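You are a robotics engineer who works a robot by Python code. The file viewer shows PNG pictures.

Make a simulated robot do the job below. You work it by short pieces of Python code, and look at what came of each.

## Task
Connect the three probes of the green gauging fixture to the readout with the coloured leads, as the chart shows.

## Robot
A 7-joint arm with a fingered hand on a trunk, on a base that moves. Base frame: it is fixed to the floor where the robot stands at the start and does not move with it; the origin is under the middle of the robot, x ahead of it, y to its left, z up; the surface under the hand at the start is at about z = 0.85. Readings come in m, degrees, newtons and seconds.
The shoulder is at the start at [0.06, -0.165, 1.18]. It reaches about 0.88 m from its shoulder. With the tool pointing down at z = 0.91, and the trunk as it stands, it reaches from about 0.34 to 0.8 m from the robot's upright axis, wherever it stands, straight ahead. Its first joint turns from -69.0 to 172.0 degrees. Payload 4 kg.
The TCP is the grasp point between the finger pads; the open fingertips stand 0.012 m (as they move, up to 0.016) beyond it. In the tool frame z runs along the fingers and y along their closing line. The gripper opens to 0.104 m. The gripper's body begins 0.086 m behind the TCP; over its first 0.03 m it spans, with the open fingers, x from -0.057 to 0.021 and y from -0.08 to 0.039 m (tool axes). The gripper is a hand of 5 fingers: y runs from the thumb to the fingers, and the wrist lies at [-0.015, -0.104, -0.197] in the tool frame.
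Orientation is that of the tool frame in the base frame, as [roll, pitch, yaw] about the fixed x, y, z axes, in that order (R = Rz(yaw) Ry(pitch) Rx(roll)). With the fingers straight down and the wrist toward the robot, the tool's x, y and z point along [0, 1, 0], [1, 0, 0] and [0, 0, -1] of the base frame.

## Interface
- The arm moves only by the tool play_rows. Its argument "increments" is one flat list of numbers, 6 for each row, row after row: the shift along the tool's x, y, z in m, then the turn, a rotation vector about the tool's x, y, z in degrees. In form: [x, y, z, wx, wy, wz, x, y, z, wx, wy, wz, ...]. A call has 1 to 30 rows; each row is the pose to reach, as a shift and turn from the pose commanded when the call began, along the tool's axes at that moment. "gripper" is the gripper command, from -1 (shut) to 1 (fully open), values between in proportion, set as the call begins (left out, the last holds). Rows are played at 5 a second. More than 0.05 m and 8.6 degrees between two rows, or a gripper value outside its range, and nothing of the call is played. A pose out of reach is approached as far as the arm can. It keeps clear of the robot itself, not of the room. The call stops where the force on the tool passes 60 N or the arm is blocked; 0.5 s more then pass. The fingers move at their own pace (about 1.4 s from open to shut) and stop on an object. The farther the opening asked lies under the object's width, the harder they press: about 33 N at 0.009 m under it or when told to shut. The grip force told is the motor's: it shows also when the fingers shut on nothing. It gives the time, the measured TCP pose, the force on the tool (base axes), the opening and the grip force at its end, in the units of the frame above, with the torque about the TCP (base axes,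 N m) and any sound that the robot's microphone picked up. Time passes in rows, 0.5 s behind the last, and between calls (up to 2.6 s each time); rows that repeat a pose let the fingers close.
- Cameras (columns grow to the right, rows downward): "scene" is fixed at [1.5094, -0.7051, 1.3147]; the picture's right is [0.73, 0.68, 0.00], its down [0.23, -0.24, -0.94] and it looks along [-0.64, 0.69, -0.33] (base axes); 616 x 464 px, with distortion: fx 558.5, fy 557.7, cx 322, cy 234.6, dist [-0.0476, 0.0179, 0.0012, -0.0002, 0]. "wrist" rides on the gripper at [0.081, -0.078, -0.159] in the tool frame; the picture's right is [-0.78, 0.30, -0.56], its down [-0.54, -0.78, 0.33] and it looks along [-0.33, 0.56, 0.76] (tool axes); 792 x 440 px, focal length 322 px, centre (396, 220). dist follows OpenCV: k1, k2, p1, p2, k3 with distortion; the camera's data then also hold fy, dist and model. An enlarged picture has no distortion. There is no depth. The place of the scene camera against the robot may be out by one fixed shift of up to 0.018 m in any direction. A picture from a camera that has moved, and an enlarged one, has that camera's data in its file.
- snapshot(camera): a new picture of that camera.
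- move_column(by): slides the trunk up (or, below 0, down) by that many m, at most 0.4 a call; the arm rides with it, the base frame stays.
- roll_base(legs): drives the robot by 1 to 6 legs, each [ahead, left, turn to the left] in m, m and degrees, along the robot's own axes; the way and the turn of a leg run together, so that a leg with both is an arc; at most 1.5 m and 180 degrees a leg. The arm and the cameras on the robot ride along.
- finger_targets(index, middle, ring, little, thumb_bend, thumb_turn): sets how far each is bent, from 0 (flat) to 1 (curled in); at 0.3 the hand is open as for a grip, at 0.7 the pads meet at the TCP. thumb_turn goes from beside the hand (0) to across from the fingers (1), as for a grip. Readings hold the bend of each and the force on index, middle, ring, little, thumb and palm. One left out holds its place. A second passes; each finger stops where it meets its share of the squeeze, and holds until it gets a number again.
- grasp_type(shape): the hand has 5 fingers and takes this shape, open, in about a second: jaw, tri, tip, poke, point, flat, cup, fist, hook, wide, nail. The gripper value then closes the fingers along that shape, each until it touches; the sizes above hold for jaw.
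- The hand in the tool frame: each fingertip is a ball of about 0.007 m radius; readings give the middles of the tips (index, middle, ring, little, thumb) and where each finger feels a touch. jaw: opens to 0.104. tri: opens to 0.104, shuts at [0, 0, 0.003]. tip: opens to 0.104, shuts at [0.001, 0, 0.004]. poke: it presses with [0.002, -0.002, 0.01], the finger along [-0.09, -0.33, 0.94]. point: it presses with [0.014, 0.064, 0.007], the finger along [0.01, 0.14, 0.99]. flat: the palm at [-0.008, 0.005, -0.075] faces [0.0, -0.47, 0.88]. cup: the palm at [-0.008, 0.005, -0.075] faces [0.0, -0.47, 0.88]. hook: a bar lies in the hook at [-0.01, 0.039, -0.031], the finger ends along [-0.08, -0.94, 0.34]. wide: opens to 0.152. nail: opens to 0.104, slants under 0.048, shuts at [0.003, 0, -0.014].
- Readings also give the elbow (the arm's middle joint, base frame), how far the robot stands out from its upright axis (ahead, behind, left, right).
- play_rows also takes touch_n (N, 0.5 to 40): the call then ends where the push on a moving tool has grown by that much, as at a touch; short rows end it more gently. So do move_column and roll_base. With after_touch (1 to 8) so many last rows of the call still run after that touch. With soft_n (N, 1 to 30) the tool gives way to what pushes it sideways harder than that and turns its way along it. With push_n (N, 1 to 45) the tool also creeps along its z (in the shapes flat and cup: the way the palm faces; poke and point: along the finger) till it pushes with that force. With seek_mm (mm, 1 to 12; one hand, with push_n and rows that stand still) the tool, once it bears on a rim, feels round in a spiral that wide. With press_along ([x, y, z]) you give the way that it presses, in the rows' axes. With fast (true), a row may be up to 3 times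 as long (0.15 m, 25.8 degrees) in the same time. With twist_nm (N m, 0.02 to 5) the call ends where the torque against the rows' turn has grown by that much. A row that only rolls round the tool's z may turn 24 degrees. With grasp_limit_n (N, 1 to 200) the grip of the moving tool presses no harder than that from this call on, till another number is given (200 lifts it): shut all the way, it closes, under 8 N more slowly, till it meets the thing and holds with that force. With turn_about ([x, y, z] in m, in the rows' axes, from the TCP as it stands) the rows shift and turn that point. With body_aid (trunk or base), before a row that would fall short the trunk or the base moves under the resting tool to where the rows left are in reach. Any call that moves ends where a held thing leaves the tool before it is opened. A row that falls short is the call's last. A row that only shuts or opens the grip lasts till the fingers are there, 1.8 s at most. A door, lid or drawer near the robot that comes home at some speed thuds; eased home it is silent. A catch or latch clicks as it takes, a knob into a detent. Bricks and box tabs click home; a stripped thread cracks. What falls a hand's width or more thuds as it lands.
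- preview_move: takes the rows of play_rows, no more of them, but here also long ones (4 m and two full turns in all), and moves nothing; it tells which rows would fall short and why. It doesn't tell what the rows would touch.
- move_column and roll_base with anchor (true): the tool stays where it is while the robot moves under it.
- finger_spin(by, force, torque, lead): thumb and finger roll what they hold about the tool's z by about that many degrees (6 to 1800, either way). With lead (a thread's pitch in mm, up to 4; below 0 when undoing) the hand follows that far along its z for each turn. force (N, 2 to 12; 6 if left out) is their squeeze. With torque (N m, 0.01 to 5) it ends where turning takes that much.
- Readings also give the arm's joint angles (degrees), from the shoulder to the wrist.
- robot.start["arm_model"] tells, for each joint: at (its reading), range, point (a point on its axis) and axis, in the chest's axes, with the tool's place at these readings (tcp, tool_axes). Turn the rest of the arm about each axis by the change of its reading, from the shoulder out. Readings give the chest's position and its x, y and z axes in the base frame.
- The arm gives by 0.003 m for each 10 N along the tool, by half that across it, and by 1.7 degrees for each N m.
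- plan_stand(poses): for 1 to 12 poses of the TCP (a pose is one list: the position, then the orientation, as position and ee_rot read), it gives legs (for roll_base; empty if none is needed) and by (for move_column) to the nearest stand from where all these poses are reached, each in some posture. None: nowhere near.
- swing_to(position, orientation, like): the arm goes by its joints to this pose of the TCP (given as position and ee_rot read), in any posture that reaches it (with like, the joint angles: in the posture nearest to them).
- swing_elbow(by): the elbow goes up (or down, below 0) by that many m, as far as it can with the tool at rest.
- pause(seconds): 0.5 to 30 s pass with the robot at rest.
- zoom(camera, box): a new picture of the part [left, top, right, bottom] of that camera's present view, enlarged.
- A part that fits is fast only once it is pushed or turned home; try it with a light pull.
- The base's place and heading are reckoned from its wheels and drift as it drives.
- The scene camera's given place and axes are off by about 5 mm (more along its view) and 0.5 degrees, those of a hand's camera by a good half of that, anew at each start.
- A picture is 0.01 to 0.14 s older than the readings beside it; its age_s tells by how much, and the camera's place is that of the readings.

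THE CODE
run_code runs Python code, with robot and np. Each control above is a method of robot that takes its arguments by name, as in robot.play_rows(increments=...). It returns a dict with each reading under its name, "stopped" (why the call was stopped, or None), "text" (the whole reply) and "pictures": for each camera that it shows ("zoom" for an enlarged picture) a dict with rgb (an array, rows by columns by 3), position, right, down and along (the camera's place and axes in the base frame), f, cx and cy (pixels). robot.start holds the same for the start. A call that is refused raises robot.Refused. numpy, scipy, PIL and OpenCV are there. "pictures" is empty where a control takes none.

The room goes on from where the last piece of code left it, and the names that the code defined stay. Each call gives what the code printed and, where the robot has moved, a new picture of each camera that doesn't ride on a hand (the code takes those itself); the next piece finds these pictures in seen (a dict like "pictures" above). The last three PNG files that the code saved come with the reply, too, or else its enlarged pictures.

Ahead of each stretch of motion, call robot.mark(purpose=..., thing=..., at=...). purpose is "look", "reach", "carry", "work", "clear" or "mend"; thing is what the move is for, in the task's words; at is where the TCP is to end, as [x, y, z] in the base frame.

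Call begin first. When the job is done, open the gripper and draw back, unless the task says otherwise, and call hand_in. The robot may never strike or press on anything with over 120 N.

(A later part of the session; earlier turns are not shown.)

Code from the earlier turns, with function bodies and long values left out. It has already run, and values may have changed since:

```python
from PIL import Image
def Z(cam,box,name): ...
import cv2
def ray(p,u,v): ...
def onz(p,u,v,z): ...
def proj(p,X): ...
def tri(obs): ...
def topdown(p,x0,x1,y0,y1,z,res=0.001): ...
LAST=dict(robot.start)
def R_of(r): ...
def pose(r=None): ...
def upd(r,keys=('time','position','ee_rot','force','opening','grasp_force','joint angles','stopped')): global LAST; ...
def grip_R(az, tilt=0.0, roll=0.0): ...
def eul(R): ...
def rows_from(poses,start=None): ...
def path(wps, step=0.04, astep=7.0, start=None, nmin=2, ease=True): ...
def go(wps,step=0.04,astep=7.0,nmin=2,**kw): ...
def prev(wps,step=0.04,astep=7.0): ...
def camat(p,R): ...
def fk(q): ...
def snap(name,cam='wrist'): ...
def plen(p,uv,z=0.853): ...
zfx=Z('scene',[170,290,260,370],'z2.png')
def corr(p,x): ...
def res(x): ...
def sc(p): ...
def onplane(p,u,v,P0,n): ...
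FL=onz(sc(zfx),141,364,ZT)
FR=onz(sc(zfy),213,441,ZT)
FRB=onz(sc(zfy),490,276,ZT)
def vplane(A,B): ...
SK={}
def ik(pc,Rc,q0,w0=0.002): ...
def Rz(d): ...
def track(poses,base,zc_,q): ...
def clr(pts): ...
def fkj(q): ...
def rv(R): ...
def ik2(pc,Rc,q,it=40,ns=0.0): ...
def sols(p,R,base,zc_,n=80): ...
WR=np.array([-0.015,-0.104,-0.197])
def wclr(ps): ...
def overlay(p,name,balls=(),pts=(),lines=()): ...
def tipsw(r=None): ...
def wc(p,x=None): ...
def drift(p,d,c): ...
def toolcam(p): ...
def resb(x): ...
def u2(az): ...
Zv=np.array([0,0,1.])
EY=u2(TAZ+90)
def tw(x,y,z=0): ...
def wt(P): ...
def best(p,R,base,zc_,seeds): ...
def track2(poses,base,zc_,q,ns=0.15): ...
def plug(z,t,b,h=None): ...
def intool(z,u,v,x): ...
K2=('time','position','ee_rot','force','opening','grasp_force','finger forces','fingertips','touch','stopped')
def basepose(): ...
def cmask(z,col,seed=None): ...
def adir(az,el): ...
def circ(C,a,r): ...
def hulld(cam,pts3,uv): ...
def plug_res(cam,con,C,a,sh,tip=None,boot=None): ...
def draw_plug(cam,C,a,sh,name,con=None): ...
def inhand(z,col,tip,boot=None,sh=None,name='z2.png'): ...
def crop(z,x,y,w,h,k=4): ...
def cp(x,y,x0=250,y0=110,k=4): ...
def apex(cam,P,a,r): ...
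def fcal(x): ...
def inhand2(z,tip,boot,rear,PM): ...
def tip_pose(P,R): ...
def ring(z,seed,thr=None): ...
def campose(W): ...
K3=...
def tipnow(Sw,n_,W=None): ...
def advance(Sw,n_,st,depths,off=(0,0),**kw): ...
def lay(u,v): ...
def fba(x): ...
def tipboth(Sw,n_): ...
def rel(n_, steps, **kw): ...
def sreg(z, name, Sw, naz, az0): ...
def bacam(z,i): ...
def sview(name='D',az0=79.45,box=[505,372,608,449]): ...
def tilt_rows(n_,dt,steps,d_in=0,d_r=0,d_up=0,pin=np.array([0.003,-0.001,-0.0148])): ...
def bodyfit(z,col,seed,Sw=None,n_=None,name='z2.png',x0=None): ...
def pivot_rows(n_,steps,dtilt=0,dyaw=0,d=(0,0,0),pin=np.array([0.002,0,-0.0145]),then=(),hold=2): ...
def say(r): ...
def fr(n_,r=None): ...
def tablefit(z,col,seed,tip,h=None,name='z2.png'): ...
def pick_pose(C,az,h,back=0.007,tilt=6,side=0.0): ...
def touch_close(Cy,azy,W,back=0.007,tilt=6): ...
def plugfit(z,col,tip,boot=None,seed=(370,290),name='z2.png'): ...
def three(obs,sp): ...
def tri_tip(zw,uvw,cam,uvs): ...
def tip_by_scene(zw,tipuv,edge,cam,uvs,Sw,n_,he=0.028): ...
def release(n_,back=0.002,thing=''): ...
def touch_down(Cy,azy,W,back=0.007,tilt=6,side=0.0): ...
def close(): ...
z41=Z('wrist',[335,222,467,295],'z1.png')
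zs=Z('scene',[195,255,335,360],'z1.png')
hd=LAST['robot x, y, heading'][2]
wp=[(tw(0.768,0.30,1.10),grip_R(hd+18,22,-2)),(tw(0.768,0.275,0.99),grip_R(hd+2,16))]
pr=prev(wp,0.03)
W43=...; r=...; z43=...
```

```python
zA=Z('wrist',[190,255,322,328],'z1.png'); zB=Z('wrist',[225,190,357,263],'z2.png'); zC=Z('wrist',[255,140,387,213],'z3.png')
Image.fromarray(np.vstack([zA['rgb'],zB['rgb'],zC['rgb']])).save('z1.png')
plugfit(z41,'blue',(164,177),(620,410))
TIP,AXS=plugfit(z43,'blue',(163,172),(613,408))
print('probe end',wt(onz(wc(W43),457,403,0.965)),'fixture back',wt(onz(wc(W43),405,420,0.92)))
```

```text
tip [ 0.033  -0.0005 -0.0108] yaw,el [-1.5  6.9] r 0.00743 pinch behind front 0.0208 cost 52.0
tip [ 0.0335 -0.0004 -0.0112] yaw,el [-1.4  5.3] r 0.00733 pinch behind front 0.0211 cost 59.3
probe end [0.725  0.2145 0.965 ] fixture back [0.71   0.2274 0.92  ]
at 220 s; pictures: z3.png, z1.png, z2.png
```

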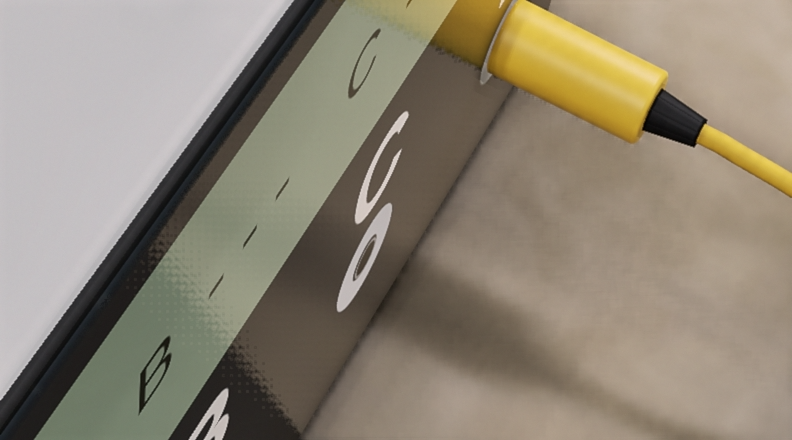

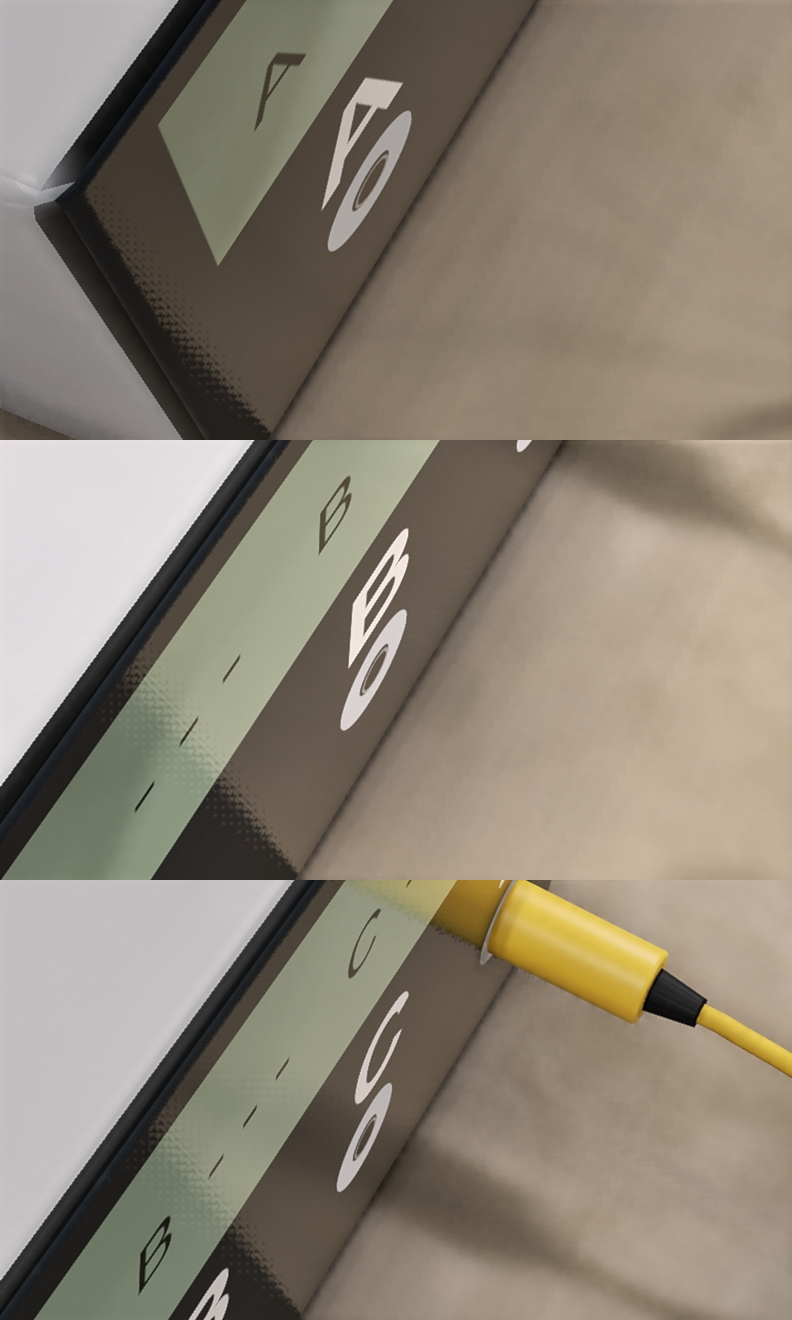

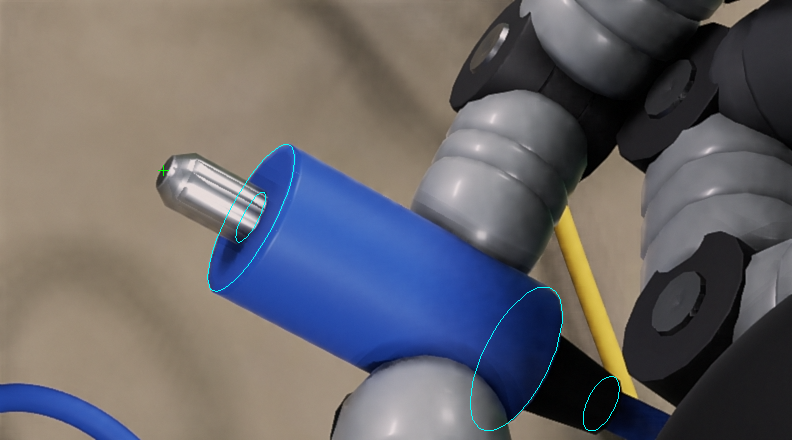

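```python
X3,NAZ=three([(zA,371,181),(zB,375,229.5),(zC,366,256.5)],0.05843); print(X3,NAZ); n_=u2(NAZ)
Aw=X3[0]; Dw=Aw+0.0035*Zv; print(wt(Aw))
Ri=grip_R(NAZ-1.4,7); st=campose(W43)
wp=[tip_pose(Dw-0.028*n_+0.045*Zv,grip_R(NAZ-1,10)),tip_pose(Dw-0.016*n_+0.008*Zv,grip_R(NAZ-1.4,7.5)),tip_pose(Dw-0.007*n_,Ri)]
pr=prev(wp+[tip_pose(Dw+0.025*n_,grip_R(NAZ-4.4,5))],0.02)
q,e,ea,pts=ik2(Rz(hd).T@(tip_pose(Dw+0.02*n_,Ri)[0]-np.array(LAST['chest position'])),Rz(hd).T@Ri,LAST['joint angles']); print(q.round(),e)
if 'every row' in pr['text']:
    robot.mark(purpose='work',thing='blue lead plug into socket A',at=[float(v) for v in tip_pose(Dw+0.009*n_,Ri)[0]])
    ps=path(wp,0.016,start=st)
    r=upd(robot.play_rows(increments=rows_from(ps+ps[-1:],st)),K3); print(r['joint angles'])
    st=tipboth(Dw,n_)
    def sview2(name,Sw,az0,box):
        zs=Z('scene',box,'z1.png'); cam=sreg(zs,name,Sw,NAZ,az0); p,R=st; T=p+R@TIP; a=R@AXS
        overlay(cam,'z1.png',balls=[(p+R@np.array(t),0.007) for t in LAST['fingertips']],pts=[Sw,T],lines=[circ(T-a*0.0091,a,0.0075),circ(T-a*0.0385,a,0.0075),circ(T-a*0.0486,a,0.0028),circ(Sw,n_,0.011)])
        Image.open('z1.png').resize((1232,924),Image.BICUBIC).save('z1.png'); return cam
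    cam=sview2('A',Aw,79.45,[385,305,488,382])
```

```text
0.886 [ 1.2003 -0.0482  0.886 ] 0.0591 0.0592 -9.46
0.889 [ 1.1988 -0.0485  0.889 ] 0.0585 0.0585 -9.46
0.892 [ 1.1974 -0.0489  0.892 ] 0.0579 0.0579 -9.46
[array([ 1.141 , -0.039 ,  0.8895]), array([ 1.1986, -0.0486,  0.8895]), array([ 1.2562, -0.0582,  0.8895])] 80.54344931124122
[0.7602 0.3697 0.8895]
10 every row is in reach
fingertips at the last pose, as now bent (base frame): [[1.147, -0.046, 0.893], [1.131, -0.06, 0.936], [1.125, -0.075, 0.941], [1.121, -0.087, 0.945], [1.124, -0.041, 0.894]]
[ 61.  25. -75.  53.  33. -89. 124.] 3.4052793799904997e-06
{'time': 222.6, 'position': [1.1337, -0.0778, 0.8779], 'ee_rot': [-179.9, -7.1, 79.2], 'force': [-0.3, -1.3, 0.2], 'mean force': None, 'ft_torque': [-0.02, 0.0, 0.03], 'opening': 0.0084, 'finger forces': [15.9, 0.0, 0.0, 0.0, 15.8, 0.1], 'fingertips': [[0.0041, 0.0102, -0.0144], [-0.0087, -0.0018, -0.0591], [-0.0246, -0.0041, -0.0649], [-0.0367, -0.0047, -0.07], [0.0035, -0.0131, -0.0154]], 'touch': [[0.0032, 0.0068, -0.0138], None, None, None, [0.0034, -0.0074, -0.0153]], 'sound': None, 'stopped': None}
[58.9, 31.2, -74.7, 64.7, 32.4, -93.3, 127.7]
cam tip: in -6.8 right -1.0 up 1.2 | read tip: in -7.7 right -0.4 up 0.2 |
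at 223 s; pictures: scene, z1.png
```

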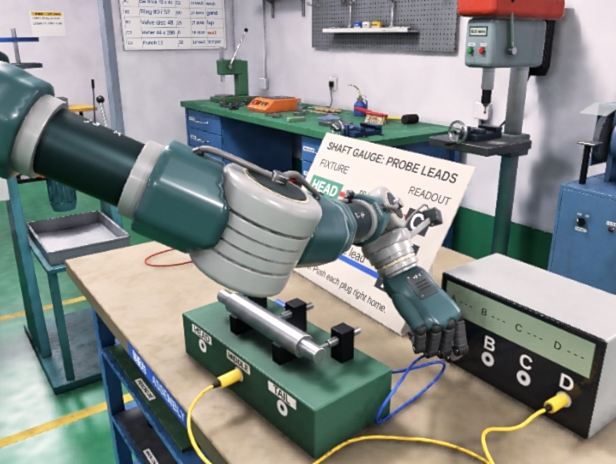

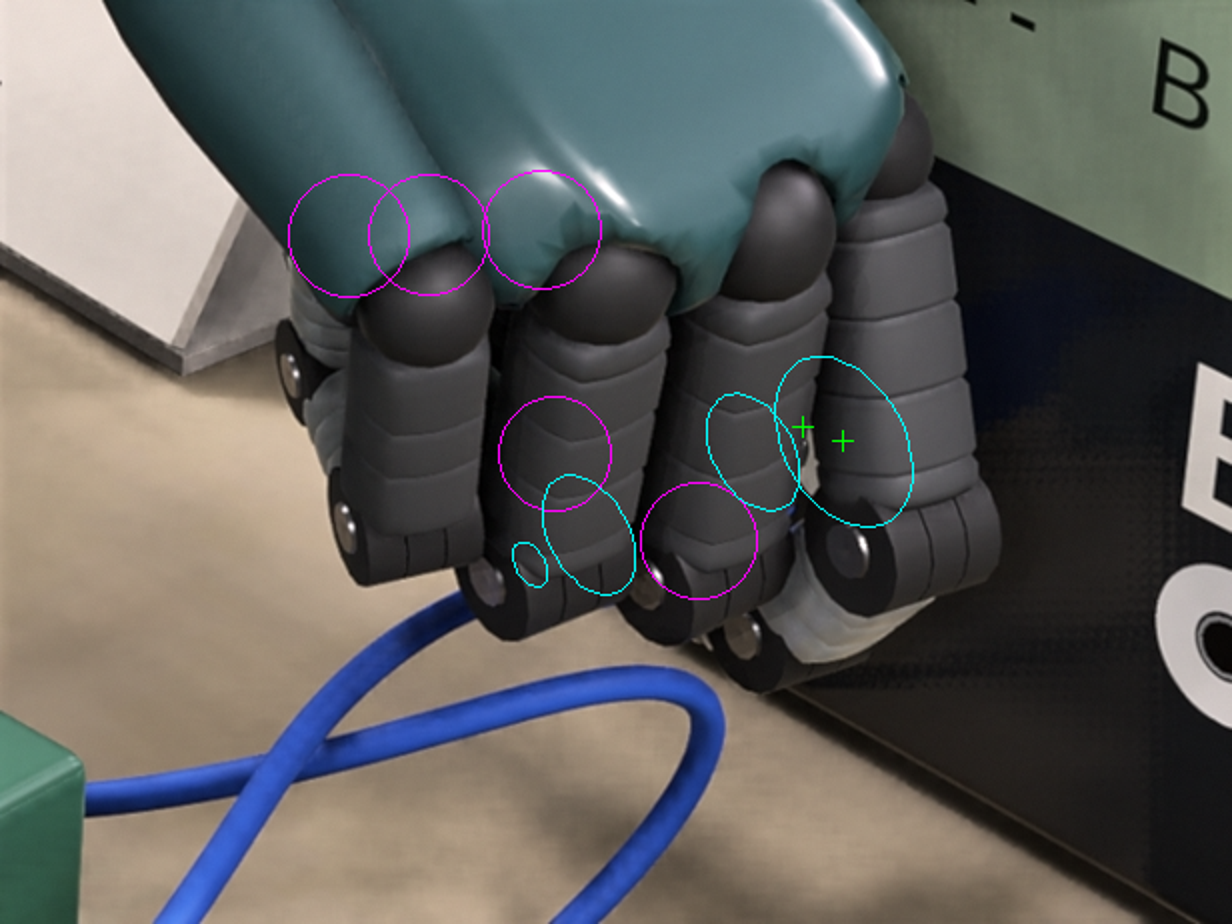

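```python
im=crop(cam,370,195,70,80,12); 
ideal=proj(cam,[Aw-0.007*n_,Aw-0.009*n_,Aw])
im=(255*(im/255.)**0.7).astype(np.uint8)
for u,v in ideal: cv2.drawMarker(im,(int((u-370+0.5)*12),int((v-195+0.5)*12)),(0,255,0),cv2.MARKER_CROSS,14)
for u,v in proj(cam,circ(Aw-0.009*n_,n_,0.0026)): cv2.circle(im,(int((u-370+0.5)*12),int((v-195+0.5)*12)),1,(255,0,0))
for u,v in proj(cam,circ(Aw-0.007*n_,n_,0.0015)): cv2.circle(im,(int((u-370+0.5)*12),int((v-195+0.5)*12)),1,(255,255,0))
Image.fromarray(im).save('z2.png')
```

```text
at 223 s; pictures: z2.png
```

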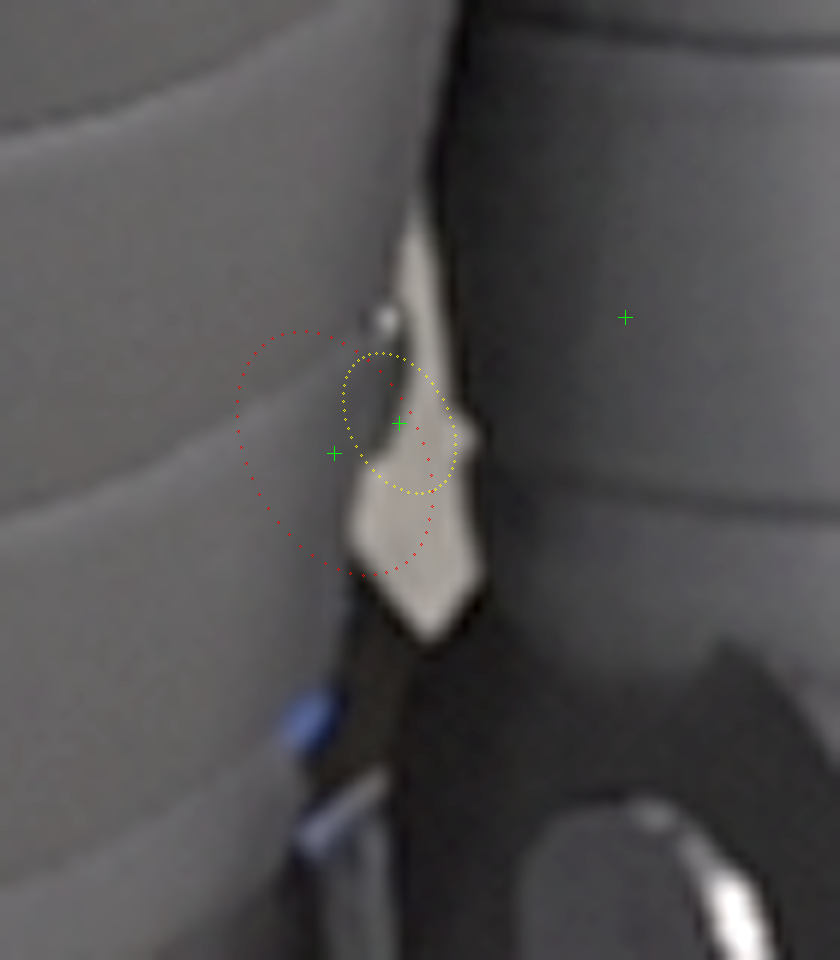

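```python
r=rel(n_,[(2,0.8,-1.0),(4.5,0.8,-1.1)]+[(4.5+k*1.2,0.8,-1.1) for k in range(1,10)],touch_n=3.5); fr(n_,r)
st=tipboth(Dw,n_); cam=sview2('A',Aw,79.45,[385,305,488,382])
```

```text
{'time': 224.9, 'position': [1.1356, -0.0688, 0.878], 'ee_rot': [-179.8, -7.3, 79.2], 'force': [1.0, -0.9, -0.4], 'mean force': None, 'ft_torque': [0.0, 0.03, 0.0], 'finger forces': [16.3, 0.0, 0.1, 0.0, 15.4, 0.1], 'touch': [[0.0032, 0.0075, -0.0141], None, None, None, [0.0026, -0.0076, -0.0156]], 'stopped': "stopped in row 9: the force on the tool changed by as much as was asked; the commanded pose now lies on the row's line, as far along as the tool got"}
force in -0.7 right 1.1 up -0.4
cam tip: in 2.5 right -0.9 up 1.0 | read tip: in 1.5 right 0.0 up 0.4 |
at 225 s; pictures: scene, z1.png
```

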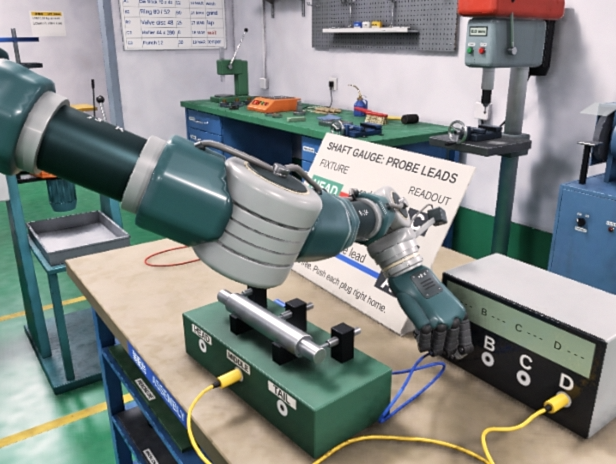

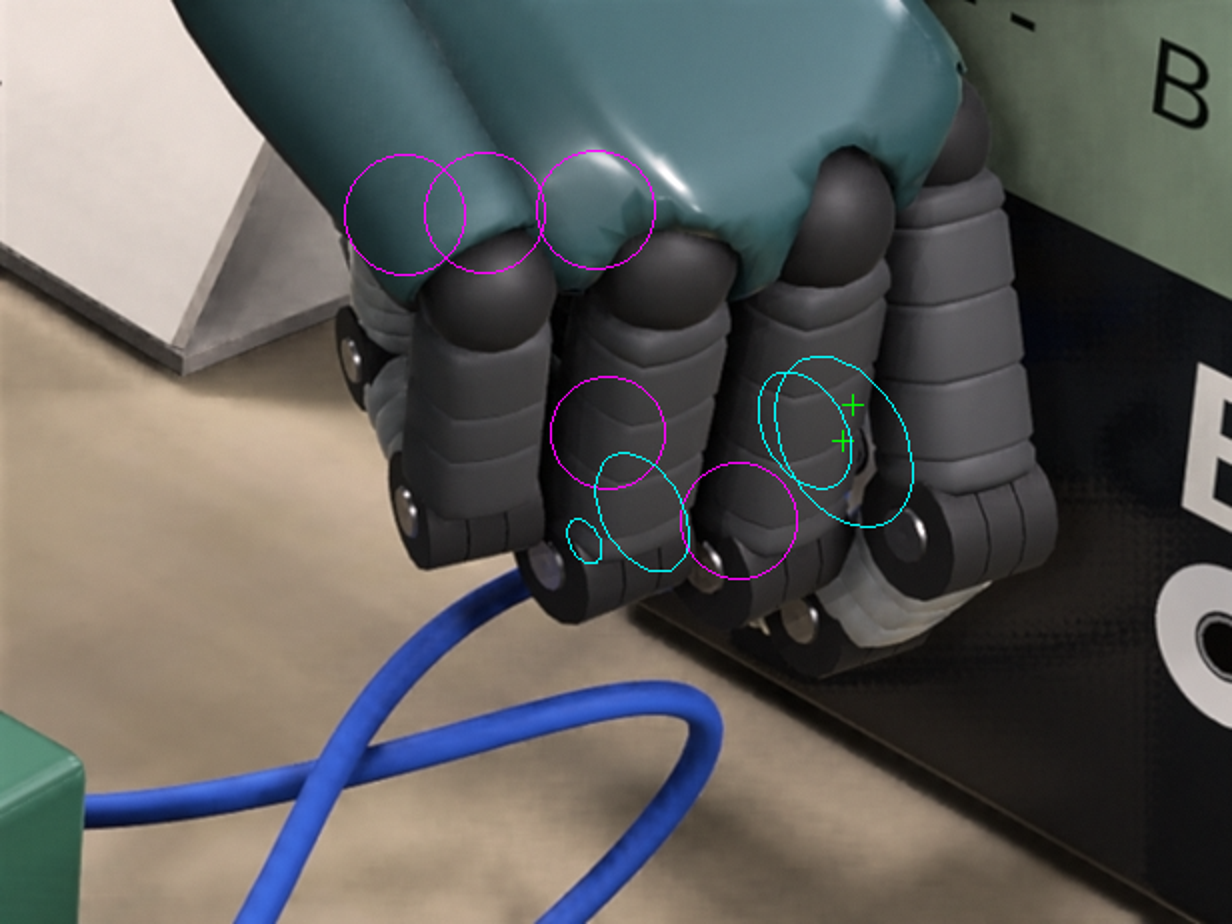

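```python
r=upd(robot.play_rows(increments=pivot_rows(n_,6,dtilt=-1.5,dyaw=-3,d=(5,0,0.5),then=[(0.8*k,0,0) for k in range(1,13)],hold=0),touch_n=14,grasp_limit_n=22),K3); say(r); fr(n_,r)
st=tipboth(Dw,n_); cam=sview2('A',Aw,79.45,[385,305,488,382])
```

```text
{'time': 229.2, 'position': [1.1372, -0.0616, 0.8763], 'ee_rot': [-179.9, -6.0, 75.9], 'force': [-1.9, -7.4, 0.9], 'mean force': None, 'ft_torque': [0.12, -0.02, 0.03], 'opening': 0.0092, 'finger forces': [19.9, 0.1, 0.0, 0.1, 20.7, 0.0], 'fingertips': [[0.0031, 0.0098, -0.0147], [-0.0087, -0.0018, -0.0591], [-0.0246, -0.0041, -0.0649], [-0.0367, -0.0047, -0.07], [0.0028, -0.0131, -0.0159]], 'touch': [[0.0038, 0.0061, -0.0151], None, None, None, [0.0027, -0.0077, -0.0145]], 'sound': None, 'stopped': "stopped in row 18: the force on the tool changed by as much as was asked; the commanded pose now lies on the row's line, as far along as the tool got"}
['heard: snap']
force in -7.6 right -0.7 up 0.9
cam tip: in 8.3 right 1.6 up -2.4 | read tip: in 9.1 right 2.3 up -2.0 |
at 229 s; pictures: scene, z1.png
```

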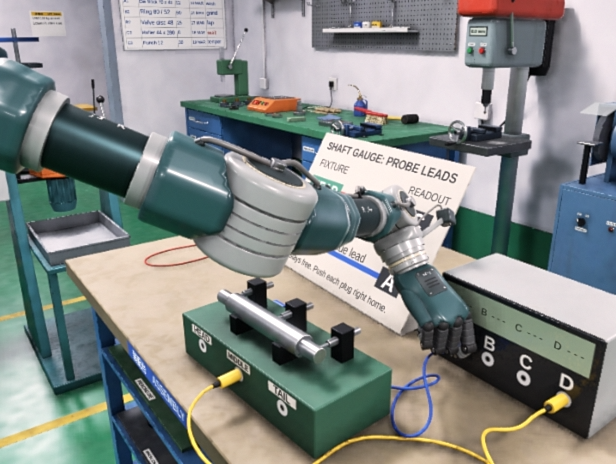

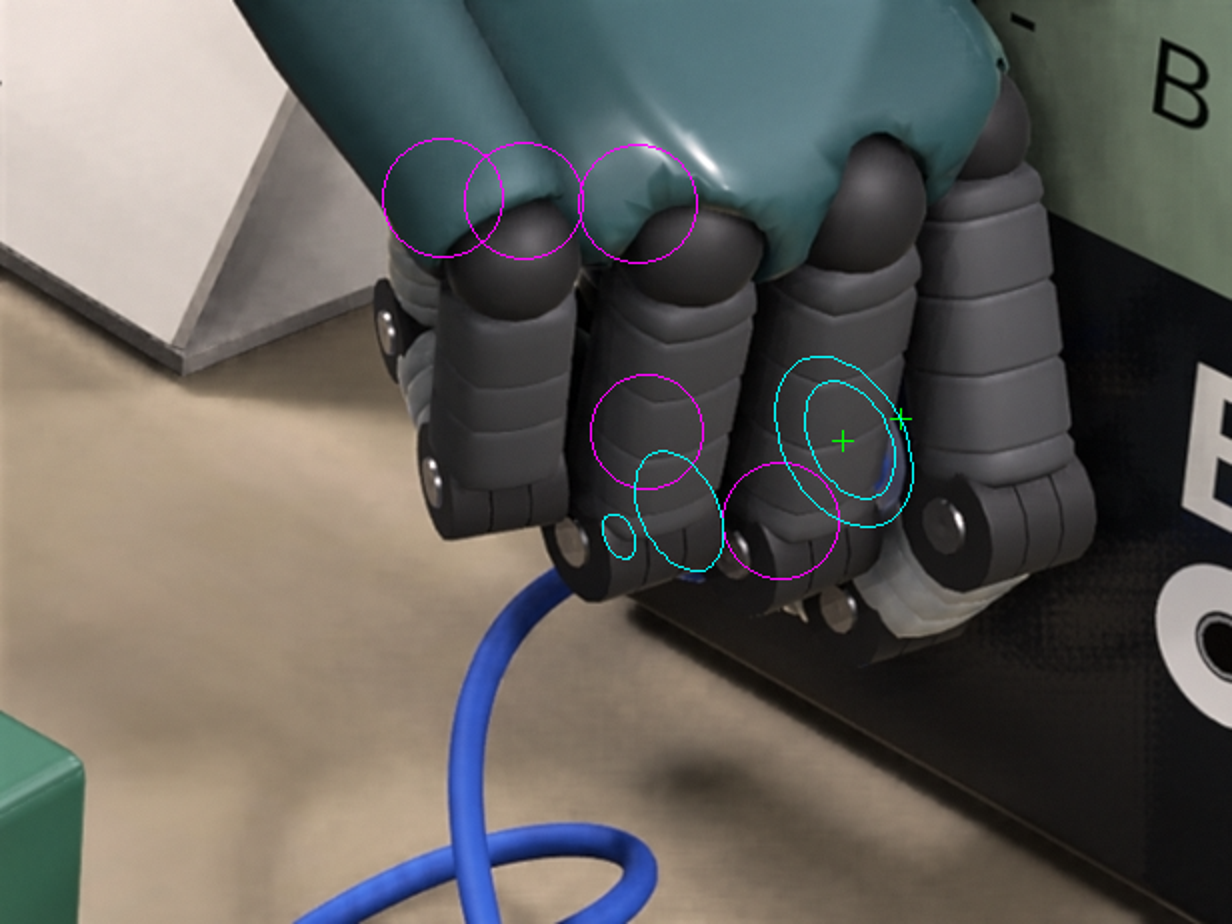

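```python
r=rel(n_,[(-2.5,0,0),(-5,0,0),(-7,0,0),(-7,0,0),(-7,0,0)]); F=fr(n_,r); st=tipboth(Dw,n_)
if F<2.5:
    d=-min(4,(4.5-F)/2.0); r=rel(n_,[(d/2,0,0),(d,0,0),(d,0,0),(d,0,0)]); F=fr(n_,r); st=tipboth(Dw,n_)
zs=Z('scene',[195,240,435,420],'z1.png')
```

```text
{'time': 230.3, 'position': [1.1342, -0.0641, 0.8769], 'ee_rot': [-179.9, -6.0, 76.2], 'force': [-0.5, 4.9, -1.1], 'mean force': [0.31, 4.3, -0.4], 'ft_torque': [-0.07, -0.01, 0.06], 'finger forces': [19.1, 0.0, 0.0, 0.0, 19.8, 0.0], 'touch': [[0.0039, 0.0055, -0.0145], None, None, None, [0.0056, -0.0089, -0.0151]], 'stopped': None}
force in 4.3 right -0.4 up -0.4
cam tip: in 6.7 right 0.2 up -1.3 | read tip: in 6.1 right -0.5 up -1.4 |
at 230 s; pictures: scene, z1.png
```

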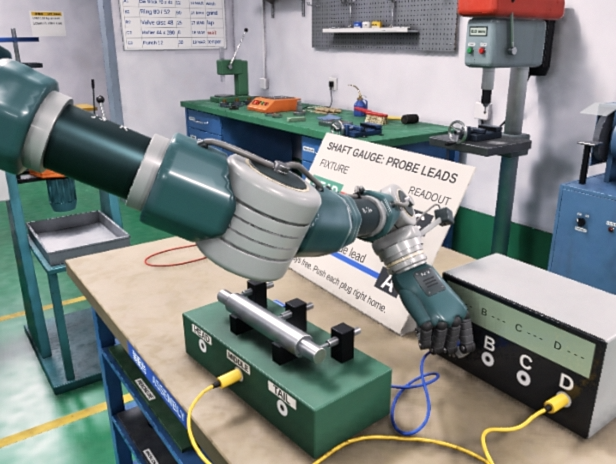

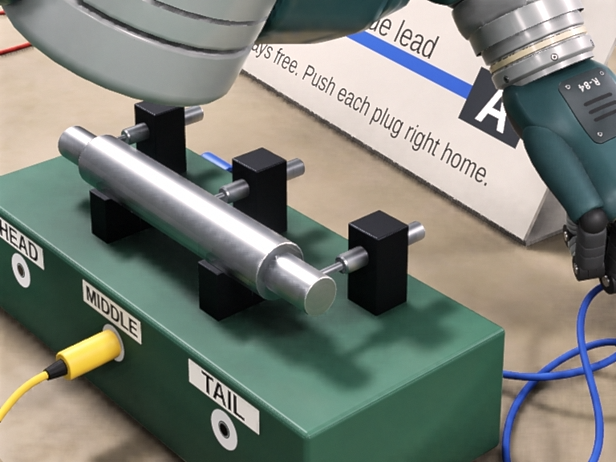

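```python
b2=wt(onz(sc(zs),218,163,0.857)); print(b2); OFF=wt(Aw)-wt(SK['A']); print(OFF)
p,R=pose(); h2=b2+OFF
wp=[(p-0.012*n_+0.07*Zv,R),(tw(0.70,0.31,1.05),grip_R(hd+20,10)),(tw(0.55,0.29,1.04),grip_R(hd+60,8)),(tw(h2[0]+0.01,h2[1]+0.01,0.96),grip_R(hd+90,8))]
pr=prev(wp,0.035)
if 'every row' in pr['text']:
    release(n_,0.002,'blue lead plug in socket A')
    robot.mark(purpose='reach',thing='second blue plug',at=[float(v) for v in wp[-1][0]])
    r=go(wp,0.038); print(r['elbow'],r['fingertips'])
    W44=snap('w1.png'); zs=Z('scene',[360,290,560,440],'z1.png')
```

```text
[0.471  0.2508 0.857 ]
[-0.0284  0.0167  0.002 ]
18 every row is in reach
fingertips at the last pose, as now bent (base frame): [[0.825, -0.072, 0.976], [0.841, -0.088, 1.018], [0.857, -0.093, 1.021], [0.87, -0.096, 1.025], [0.82, -0.095, 0.977]]
{'time': 231.8, 'position': [1.1366, -0.0736, 0.9054], 'ee_rot': [-180.0, -5.9, 76.0], 'force': [-0.3, 0.8, 0.1], 'opening': 0.0271, 'grasp_force': 0.1, 'finger forces': [0.0, 0.0, 0.0, 0.1, 0.1, 0.0], 'fingertips': [[0.0021, 0.0208, -0.0142], [-0.0094, -0.0038, -0.048], [-0.0249, -0.0071, -0.0591], [-0.0374, -0.009, -0.0643], [0.002, -0.022, -0.0154]], 'touch': None, 'stopped': None}
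{'time': 235.7, 'position': [0.8216, -0.0804, 0.9604], 'ee_rot': [179.9, -8.1, 169.0], 'force': [-0.4, 0.2, 0.1], 'opening': 0.0271, 'grasp_force': 0.1, 'joint angles': [65.5, 28.4, -84.3, 99.5, 33.4, -70.0, 80.2], 'stopped': None}
[1.1073, -0.3729, 1.1759] [[0.0021, 0.0208, -0.0142], [-0.009, -0.0034, -0.047], [-0.0254, -0.0071, -0.0546], [-0.0372, -0.0079, -0.0621], [0.002, -0.022, -0.0154]]
at 236 s; pictures: scene, w1.png, z1.png
```

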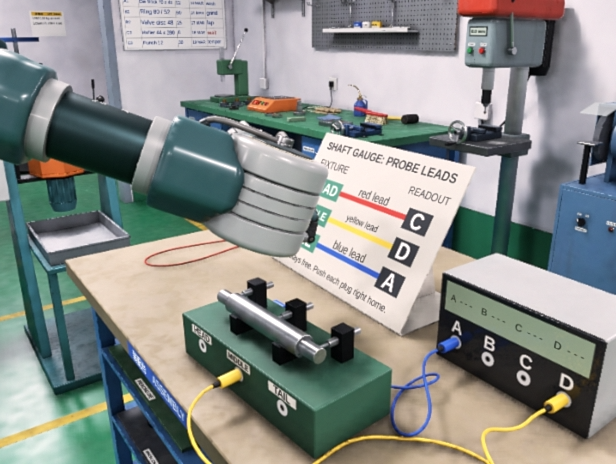

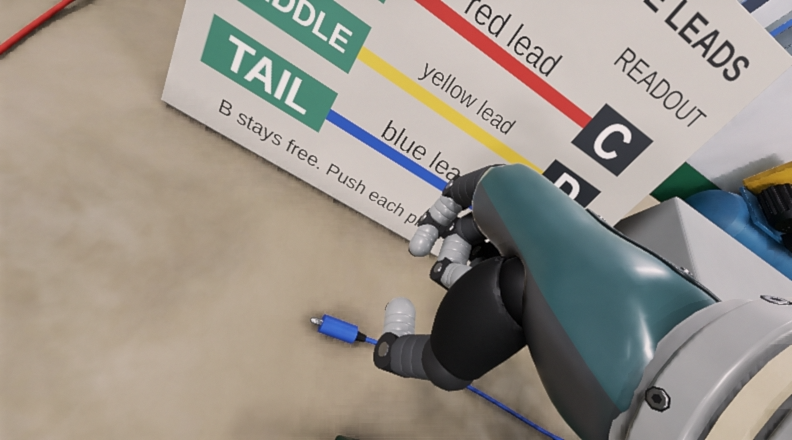

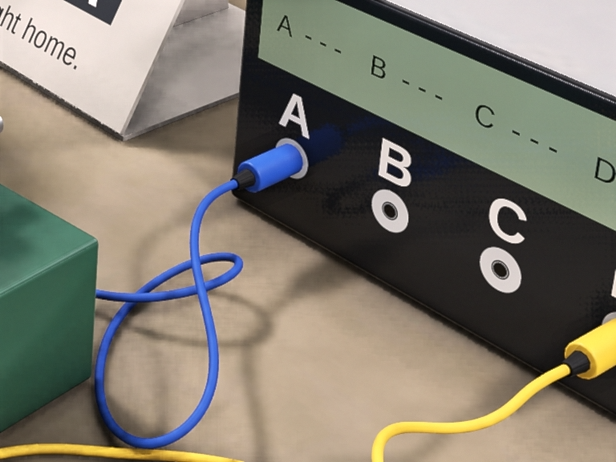

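```python
z44=Z('wrist',[275,293,407,366],'z1.png')
print('fixture rear-left corner approx', wt(FL+(FRB-FR))+OFF, wt(onz(wc(W44),340,436,0.92)))
```

```text
fixture rear-left corner approx [0.4774 0.1912 0.852 ] [0.4599 0.1971 0.92  ]
at 236 s; pictures: z1.png
```

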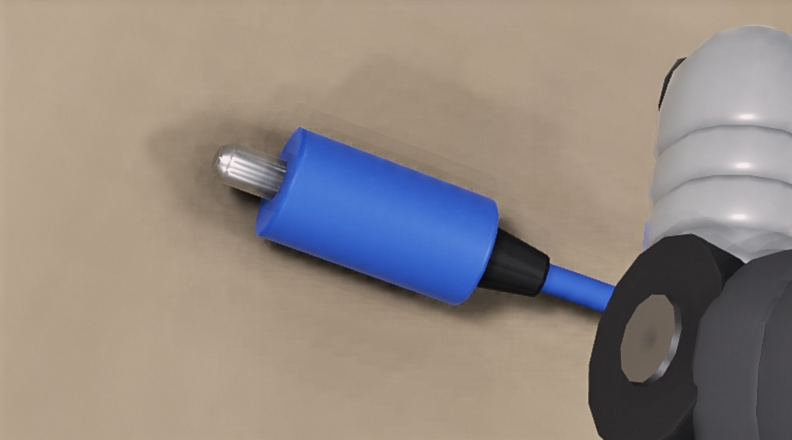

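```python
Cy,azy=tablefit(z44,'blue',(380,215),(217,162))
Pb=onz(sc(zfx),610,98,0.919); print('post corner',wt(Pb)+OFF)
ft=np.array(LAST['fingertips']); MIDT=np.array([0.003,(ft[0,1]+ft[4,1])/2,-0.0146])
st=campose(W44); wp=[pick_pose(Cy,azy,0.90,tilt=5),pick_pose(Cy,azy,0.868,tilt=5)]
print('wrist',wt(wp[-1][0]+wp[-1][1]@WR))
pr=prev(wp,0.02)
if 'every row' in pr['text']:
    robot.mark(purpose='reach',thing='second blue plug',at=[float(v) for v in pick_pose(Cy,azy,0.858)[0]])
    r=upd(robot.play_rows(increments=rows_from(path(wp,0.016,start=st),st)),K2); print(r['elbow'])
    z45=Z('wrist',[325,215,487,305],'z1.png')
```

```text
plug [ 0.8194 -0.0933  0.857 ] az 174.8 cost 38.5 table frame [0.4516 0.2642 0.857 ] | by size [  0.8197  -0.0931   0.8557 174.5534] 37.2
post corner [0.5435 0.1794 0.921 ]
wrist [0.4997 0.164  1.0481]
8 every row is in reach
fingertips at the last pose, as now bent (base frame): [[0.829, -0.073, 0.867], [0.841, -0.099, 0.899], [0.857, -0.103, 0.906], [0.87, -0.105, 0.912], [0.826, -0.116, 0.868]]
{'time': 237.9, 'position': [0.8283, -0.0945, 0.852], 'ee_rot': [-179.7, -4.9, 174.7], 'force': [-0.2, 0.1, 0.3], 'opening': 0.0271, 'grasp_force': 0.2, 'finger forces': [0.0, 0.0, 0.0, 0.0, 0.1, 0.0], 'fingertips': [[0.0021, 0.0208, -0.0142], [-0.009, -0.0034, -0.047], [-0.0254, -0.0071, -0.0546], [-0.0372, -0.0079, -0.0621], [0.002, -0.022, -0.0154]], 'touch': None, 'stopped': None}
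[1.0962, -0.3867, 1.1343]
at 238 s; pictures: scene, z2.png, z1.png
```

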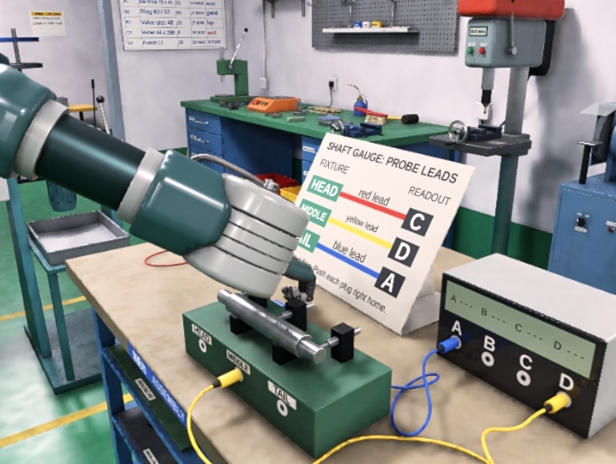

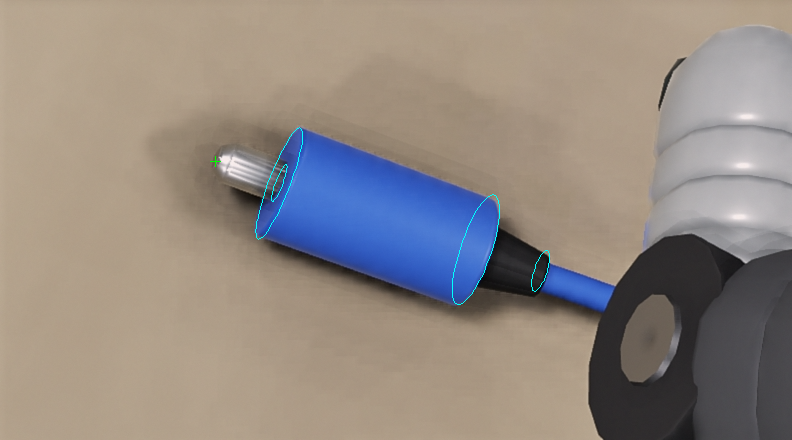

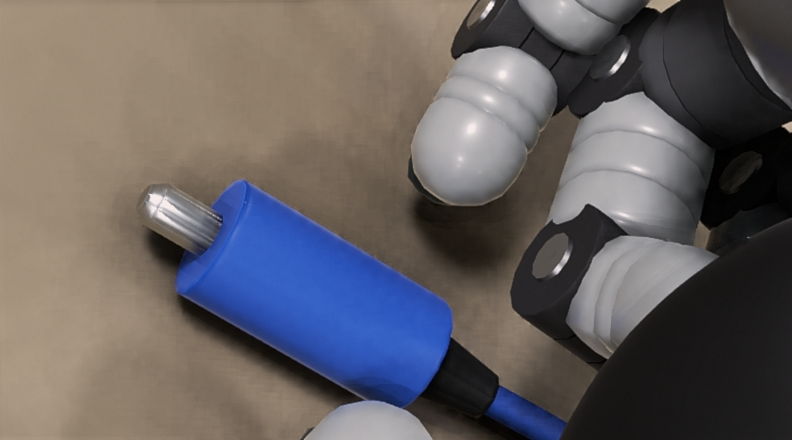

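```python
Cy,azy=tablefit(z45,'blue',(320,290),(143,198))
r=touch_down(Cy,azy,z45,tilt=5)
t=r.get('touch'); ok=r['position'][2]<0.8445 and all(x is None or (abs(x[1])<0.03 and x[2]>-0.011) for x in (t or []))
z46=Z('wrist',[325,215,487,305],'z1.png')
if ok:
    r=close(); z47=Z('wrist',[335,222,467,295],'z3.png')
```

```text
plug [ 0.8175 -0.0937  0.857 ] az 174.8 cost 47.6 table frame [0.4499 0.2635 0.857 ] | by size [  0.818   -0.0936   0.8557 173.6433] 41.2
shift [-0.0005 -0.0001 -0.    ]
{'time': 239.8, 'position': [0.8266, -0.0931, 0.8426], 'ee_rot': [-179.7, -5.0, 174.7], 'force': [-0.1, 0.2, 1.8], 'opening': 0.0274, 'grasp_force': 0.1, 'finger forces': [0.5, 0.0, 0.0, 0.1, 1.2, 0.1], 'fingertips': [[0.0021, 0.0208, -0.0142], [-0.009, -0.0034, -0.047], [-0.0254, -0.0071, -0.0546], [-0.0372, -0.0079, -0.0621], [0.002, -0.022, -0.0154]], 'touch': [[0.0035, 0.0189, -0.0072], None, None, None, [-0.0022, -0.0216, -0.0067]], 'stopped': "stopped in row 7: the force on the tool changed by as much as was asked; the commanded pose now lies on the row's line, as far along as the tool got"}
{'time': 241.3, 'position': [0.8271, -0.0947, 0.8428], 'ee_rot': [-179.8, -5.0, 174.7], 'force': [0.0, 0.3, 2.9], 'opening': 0.0111, 'grasp_force': 4.4, 'finger forces': [7.3, 0.1, 0.1, 0.0, 4.7, 0.0], 'fingertips': [[0.0032, 0.011, -0.0145], [-0.0093, -0.0043, -0.0497], [-0.0251, -0.0068, -0.0582], [-0.036, -0.0079, -0.0643], [0.0028, -0.0141, -0.0162]], 'touch': [[0.004, 0.0095, -0.0119], None, None, None, [0.0025, -0.0082, -0.0152]], 'stopped': None}
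{'time': 242.2, 'position': [0.8268, -0.0947, 0.8431], 'ee_rot': [-179.8, -5.0, 174.7], 'force': [0.4, 0.2, 2.7], 'opening': 0.0082, 'grasp_force': 18.4, 'finger forces': [18.8, 0.0, 0.0, 0.1, 16.4, 0.0], 'fingertips': [[0.0035, 0.0103, -0.0141], [-0.008, -0.0032, -0.0584], [-0.0252, -0.0064, -0.0649], [-0.0368, -0.0055, -0.0702], [0.0019, -0.0137, -0.0156]], 'touch': [[0.0038, 0.0068, -0.0128], None, None, None, [0.002, -0.0079, -0.0152]], 'stopped': None}
at 242 s; pictures: scene, z2.png, z1.png, z3.png
```

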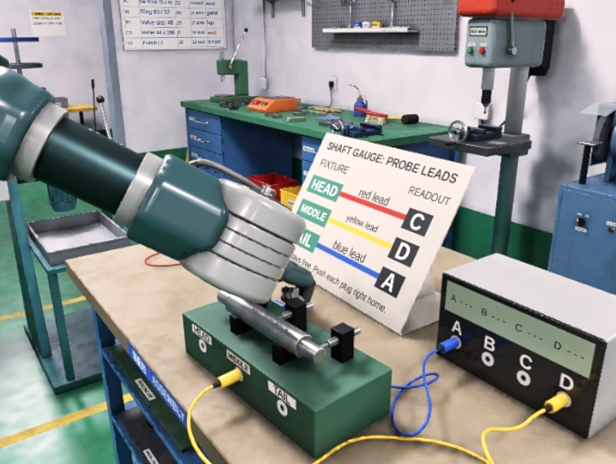

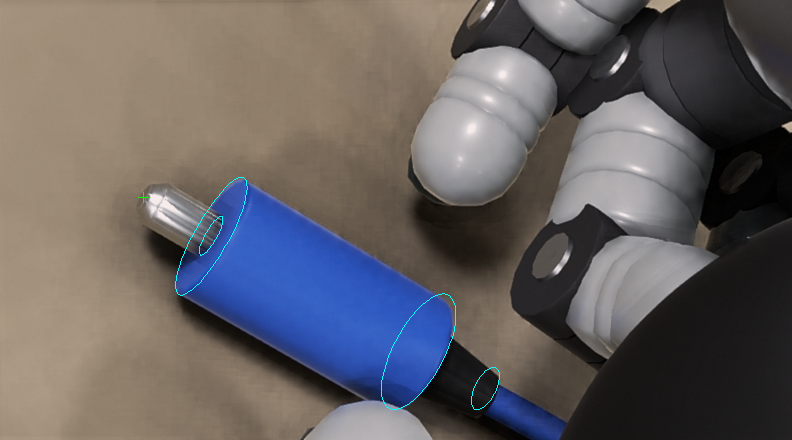

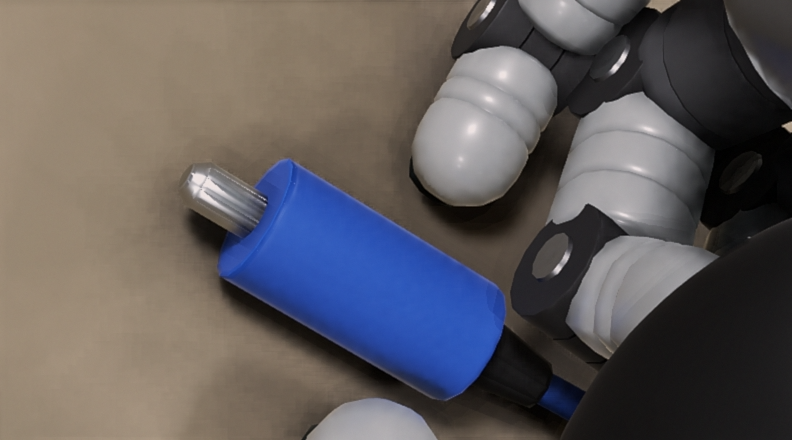

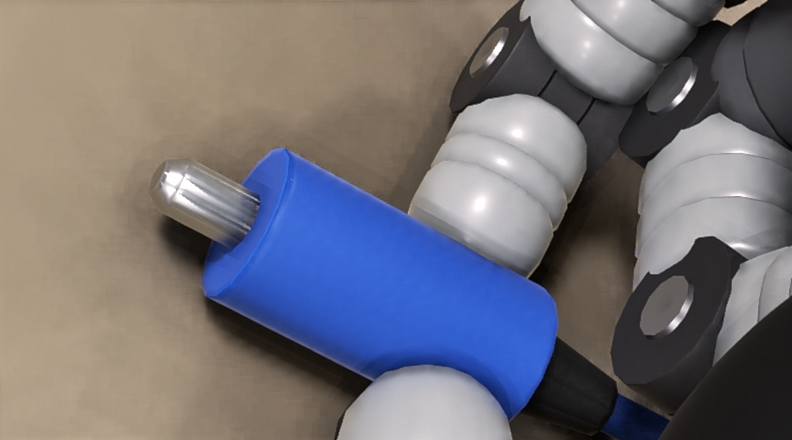

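```python
p,R=pose()
wp=[(p+0.02*Zv+0.006*EY,R),(tw(0.47,0.32,1.01),grip_R(hd+86,18,-8)),(tw(0.61,0.335,1.19),grip_R(hd+72,40,-18)),(tw(0.83,0.29,1.21),grip_R(hd+50,40,-14)),(tw(0.93,0.14,1.10),grip_R(hd+28,28,-5)),(tw(0.885,0.025,0.955),grip_R(hd+10,14))]
pr=prev(wp,0.04)
if 'every row' in pr['text']:
    robot.mark(purpose='carry',thing='second blue plug to socket TAIL',at=[float(v) for v in tw(0.74,-0.02,0.955)])
    ps=[(p+0.005*Zv,R)]; ps+=path(wp,0.04,start=ps[0]); print(len(ps))
    r=upd(robot.play_rows(increments=rows_from(ps[:30])),K2); say(r)
    if len(ps)>30 and not r['stopped']: r=upd(robot.play_rows(increments=rows_from(ps[30:],ps[29])),K2)
    print(r['joint angles']); W48=snap('w1.png')
```

```text
28 every row is in reach
fingertips at the last pose, as now bent (base frame): [[1.219, -0.4, 0.968], [1.206, -0.421, 1.008], [1.202, -0.439, 1.011], [1.202, -0.452, 1.013], [1.195, -0.401, 0.969]]
29
{'time': 249.0, 'position': [1.21, -0.4011, 0.9523], 'ee_rot': [179.9, -14.1, 89.2], 'force': [-0.5, 0.4, -0.6], 'opening': 0.0083, 'grasp_force': 17.9, 'finger forces': [16.9, 0.0, 0.1, 0.0, 17.0, 0.0], 'fingertips': [[0.004, 0.01, -0.014], [-0.007, -0.0027, -0.0589], [-0.0257, -0.0044, -0.0646], [-0.0368, -0.0055, -0.0702], [0.003, -0.0128, -0.0149]], 'touch': [[0.0029, 0.0062, -0.0136], None, None, None, [0.0034, -0.008, -0.0154]], 'stopped': None}
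[47.2, 95.1, -87.5, 134.2, 24.0, -77.8, 145.8]
at 249 s; pictures: scene, w1.png
```

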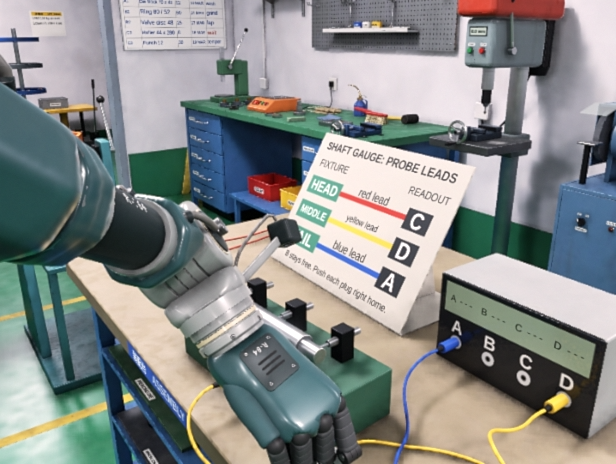

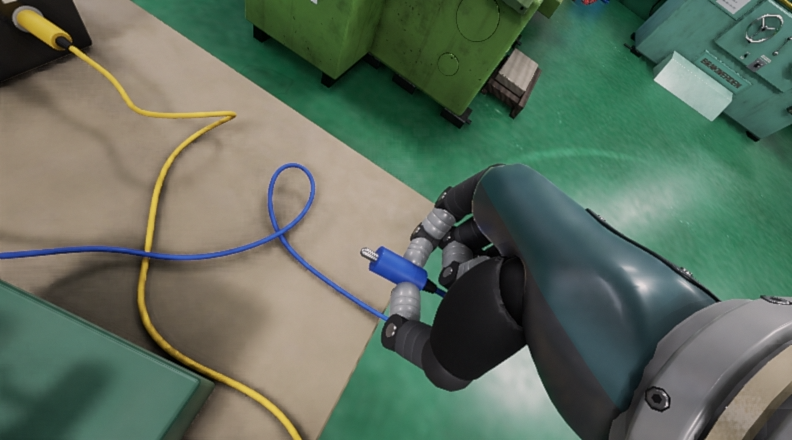

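```python
r=upd(robot.roll_base(legs=[[-0.045,0.15,0]]),K2); print(basepose(),wt(pose()[0]))
W49=snap('w1.png'); z49=Z('wrist',[335,222,467,295],'z1.png')
zs=Z('scene',[175,325,278,402],'z3.png')
```

```text
{'time': 251.0, 'position': [1.0539, -0.416, 0.9545], 'ee_rot': [-179.9, -14.0, 89.3], 'force': [0.3, -0.3, -0.4], 'opening': 0.0083, 'grasp_force': 18.3, 'finger forces': [17.1, 0.1, 0.0, 0.1, 17.1, 0.0], 'fingertips': [[0.004, 0.01, -0.014], [-0.007, -0.0027, -0.0589], [-0.0257, -0.0044, -0.0646], [-0.0368, -0.0055, -0.0702], [0.003, -0.0128, -0.0149]], 'touch': [[0.0035, 0.0063, -0.0136], None, None, None, [0.0036, -0.0086, -0.0144]], 'stopped': None}
[ 0.3101 -0.3342 88.5   ] [ 0.7352 -0.0164  0.9545]
at 251 s; pictures: scene, w1.png, z1.png, z3.png
```

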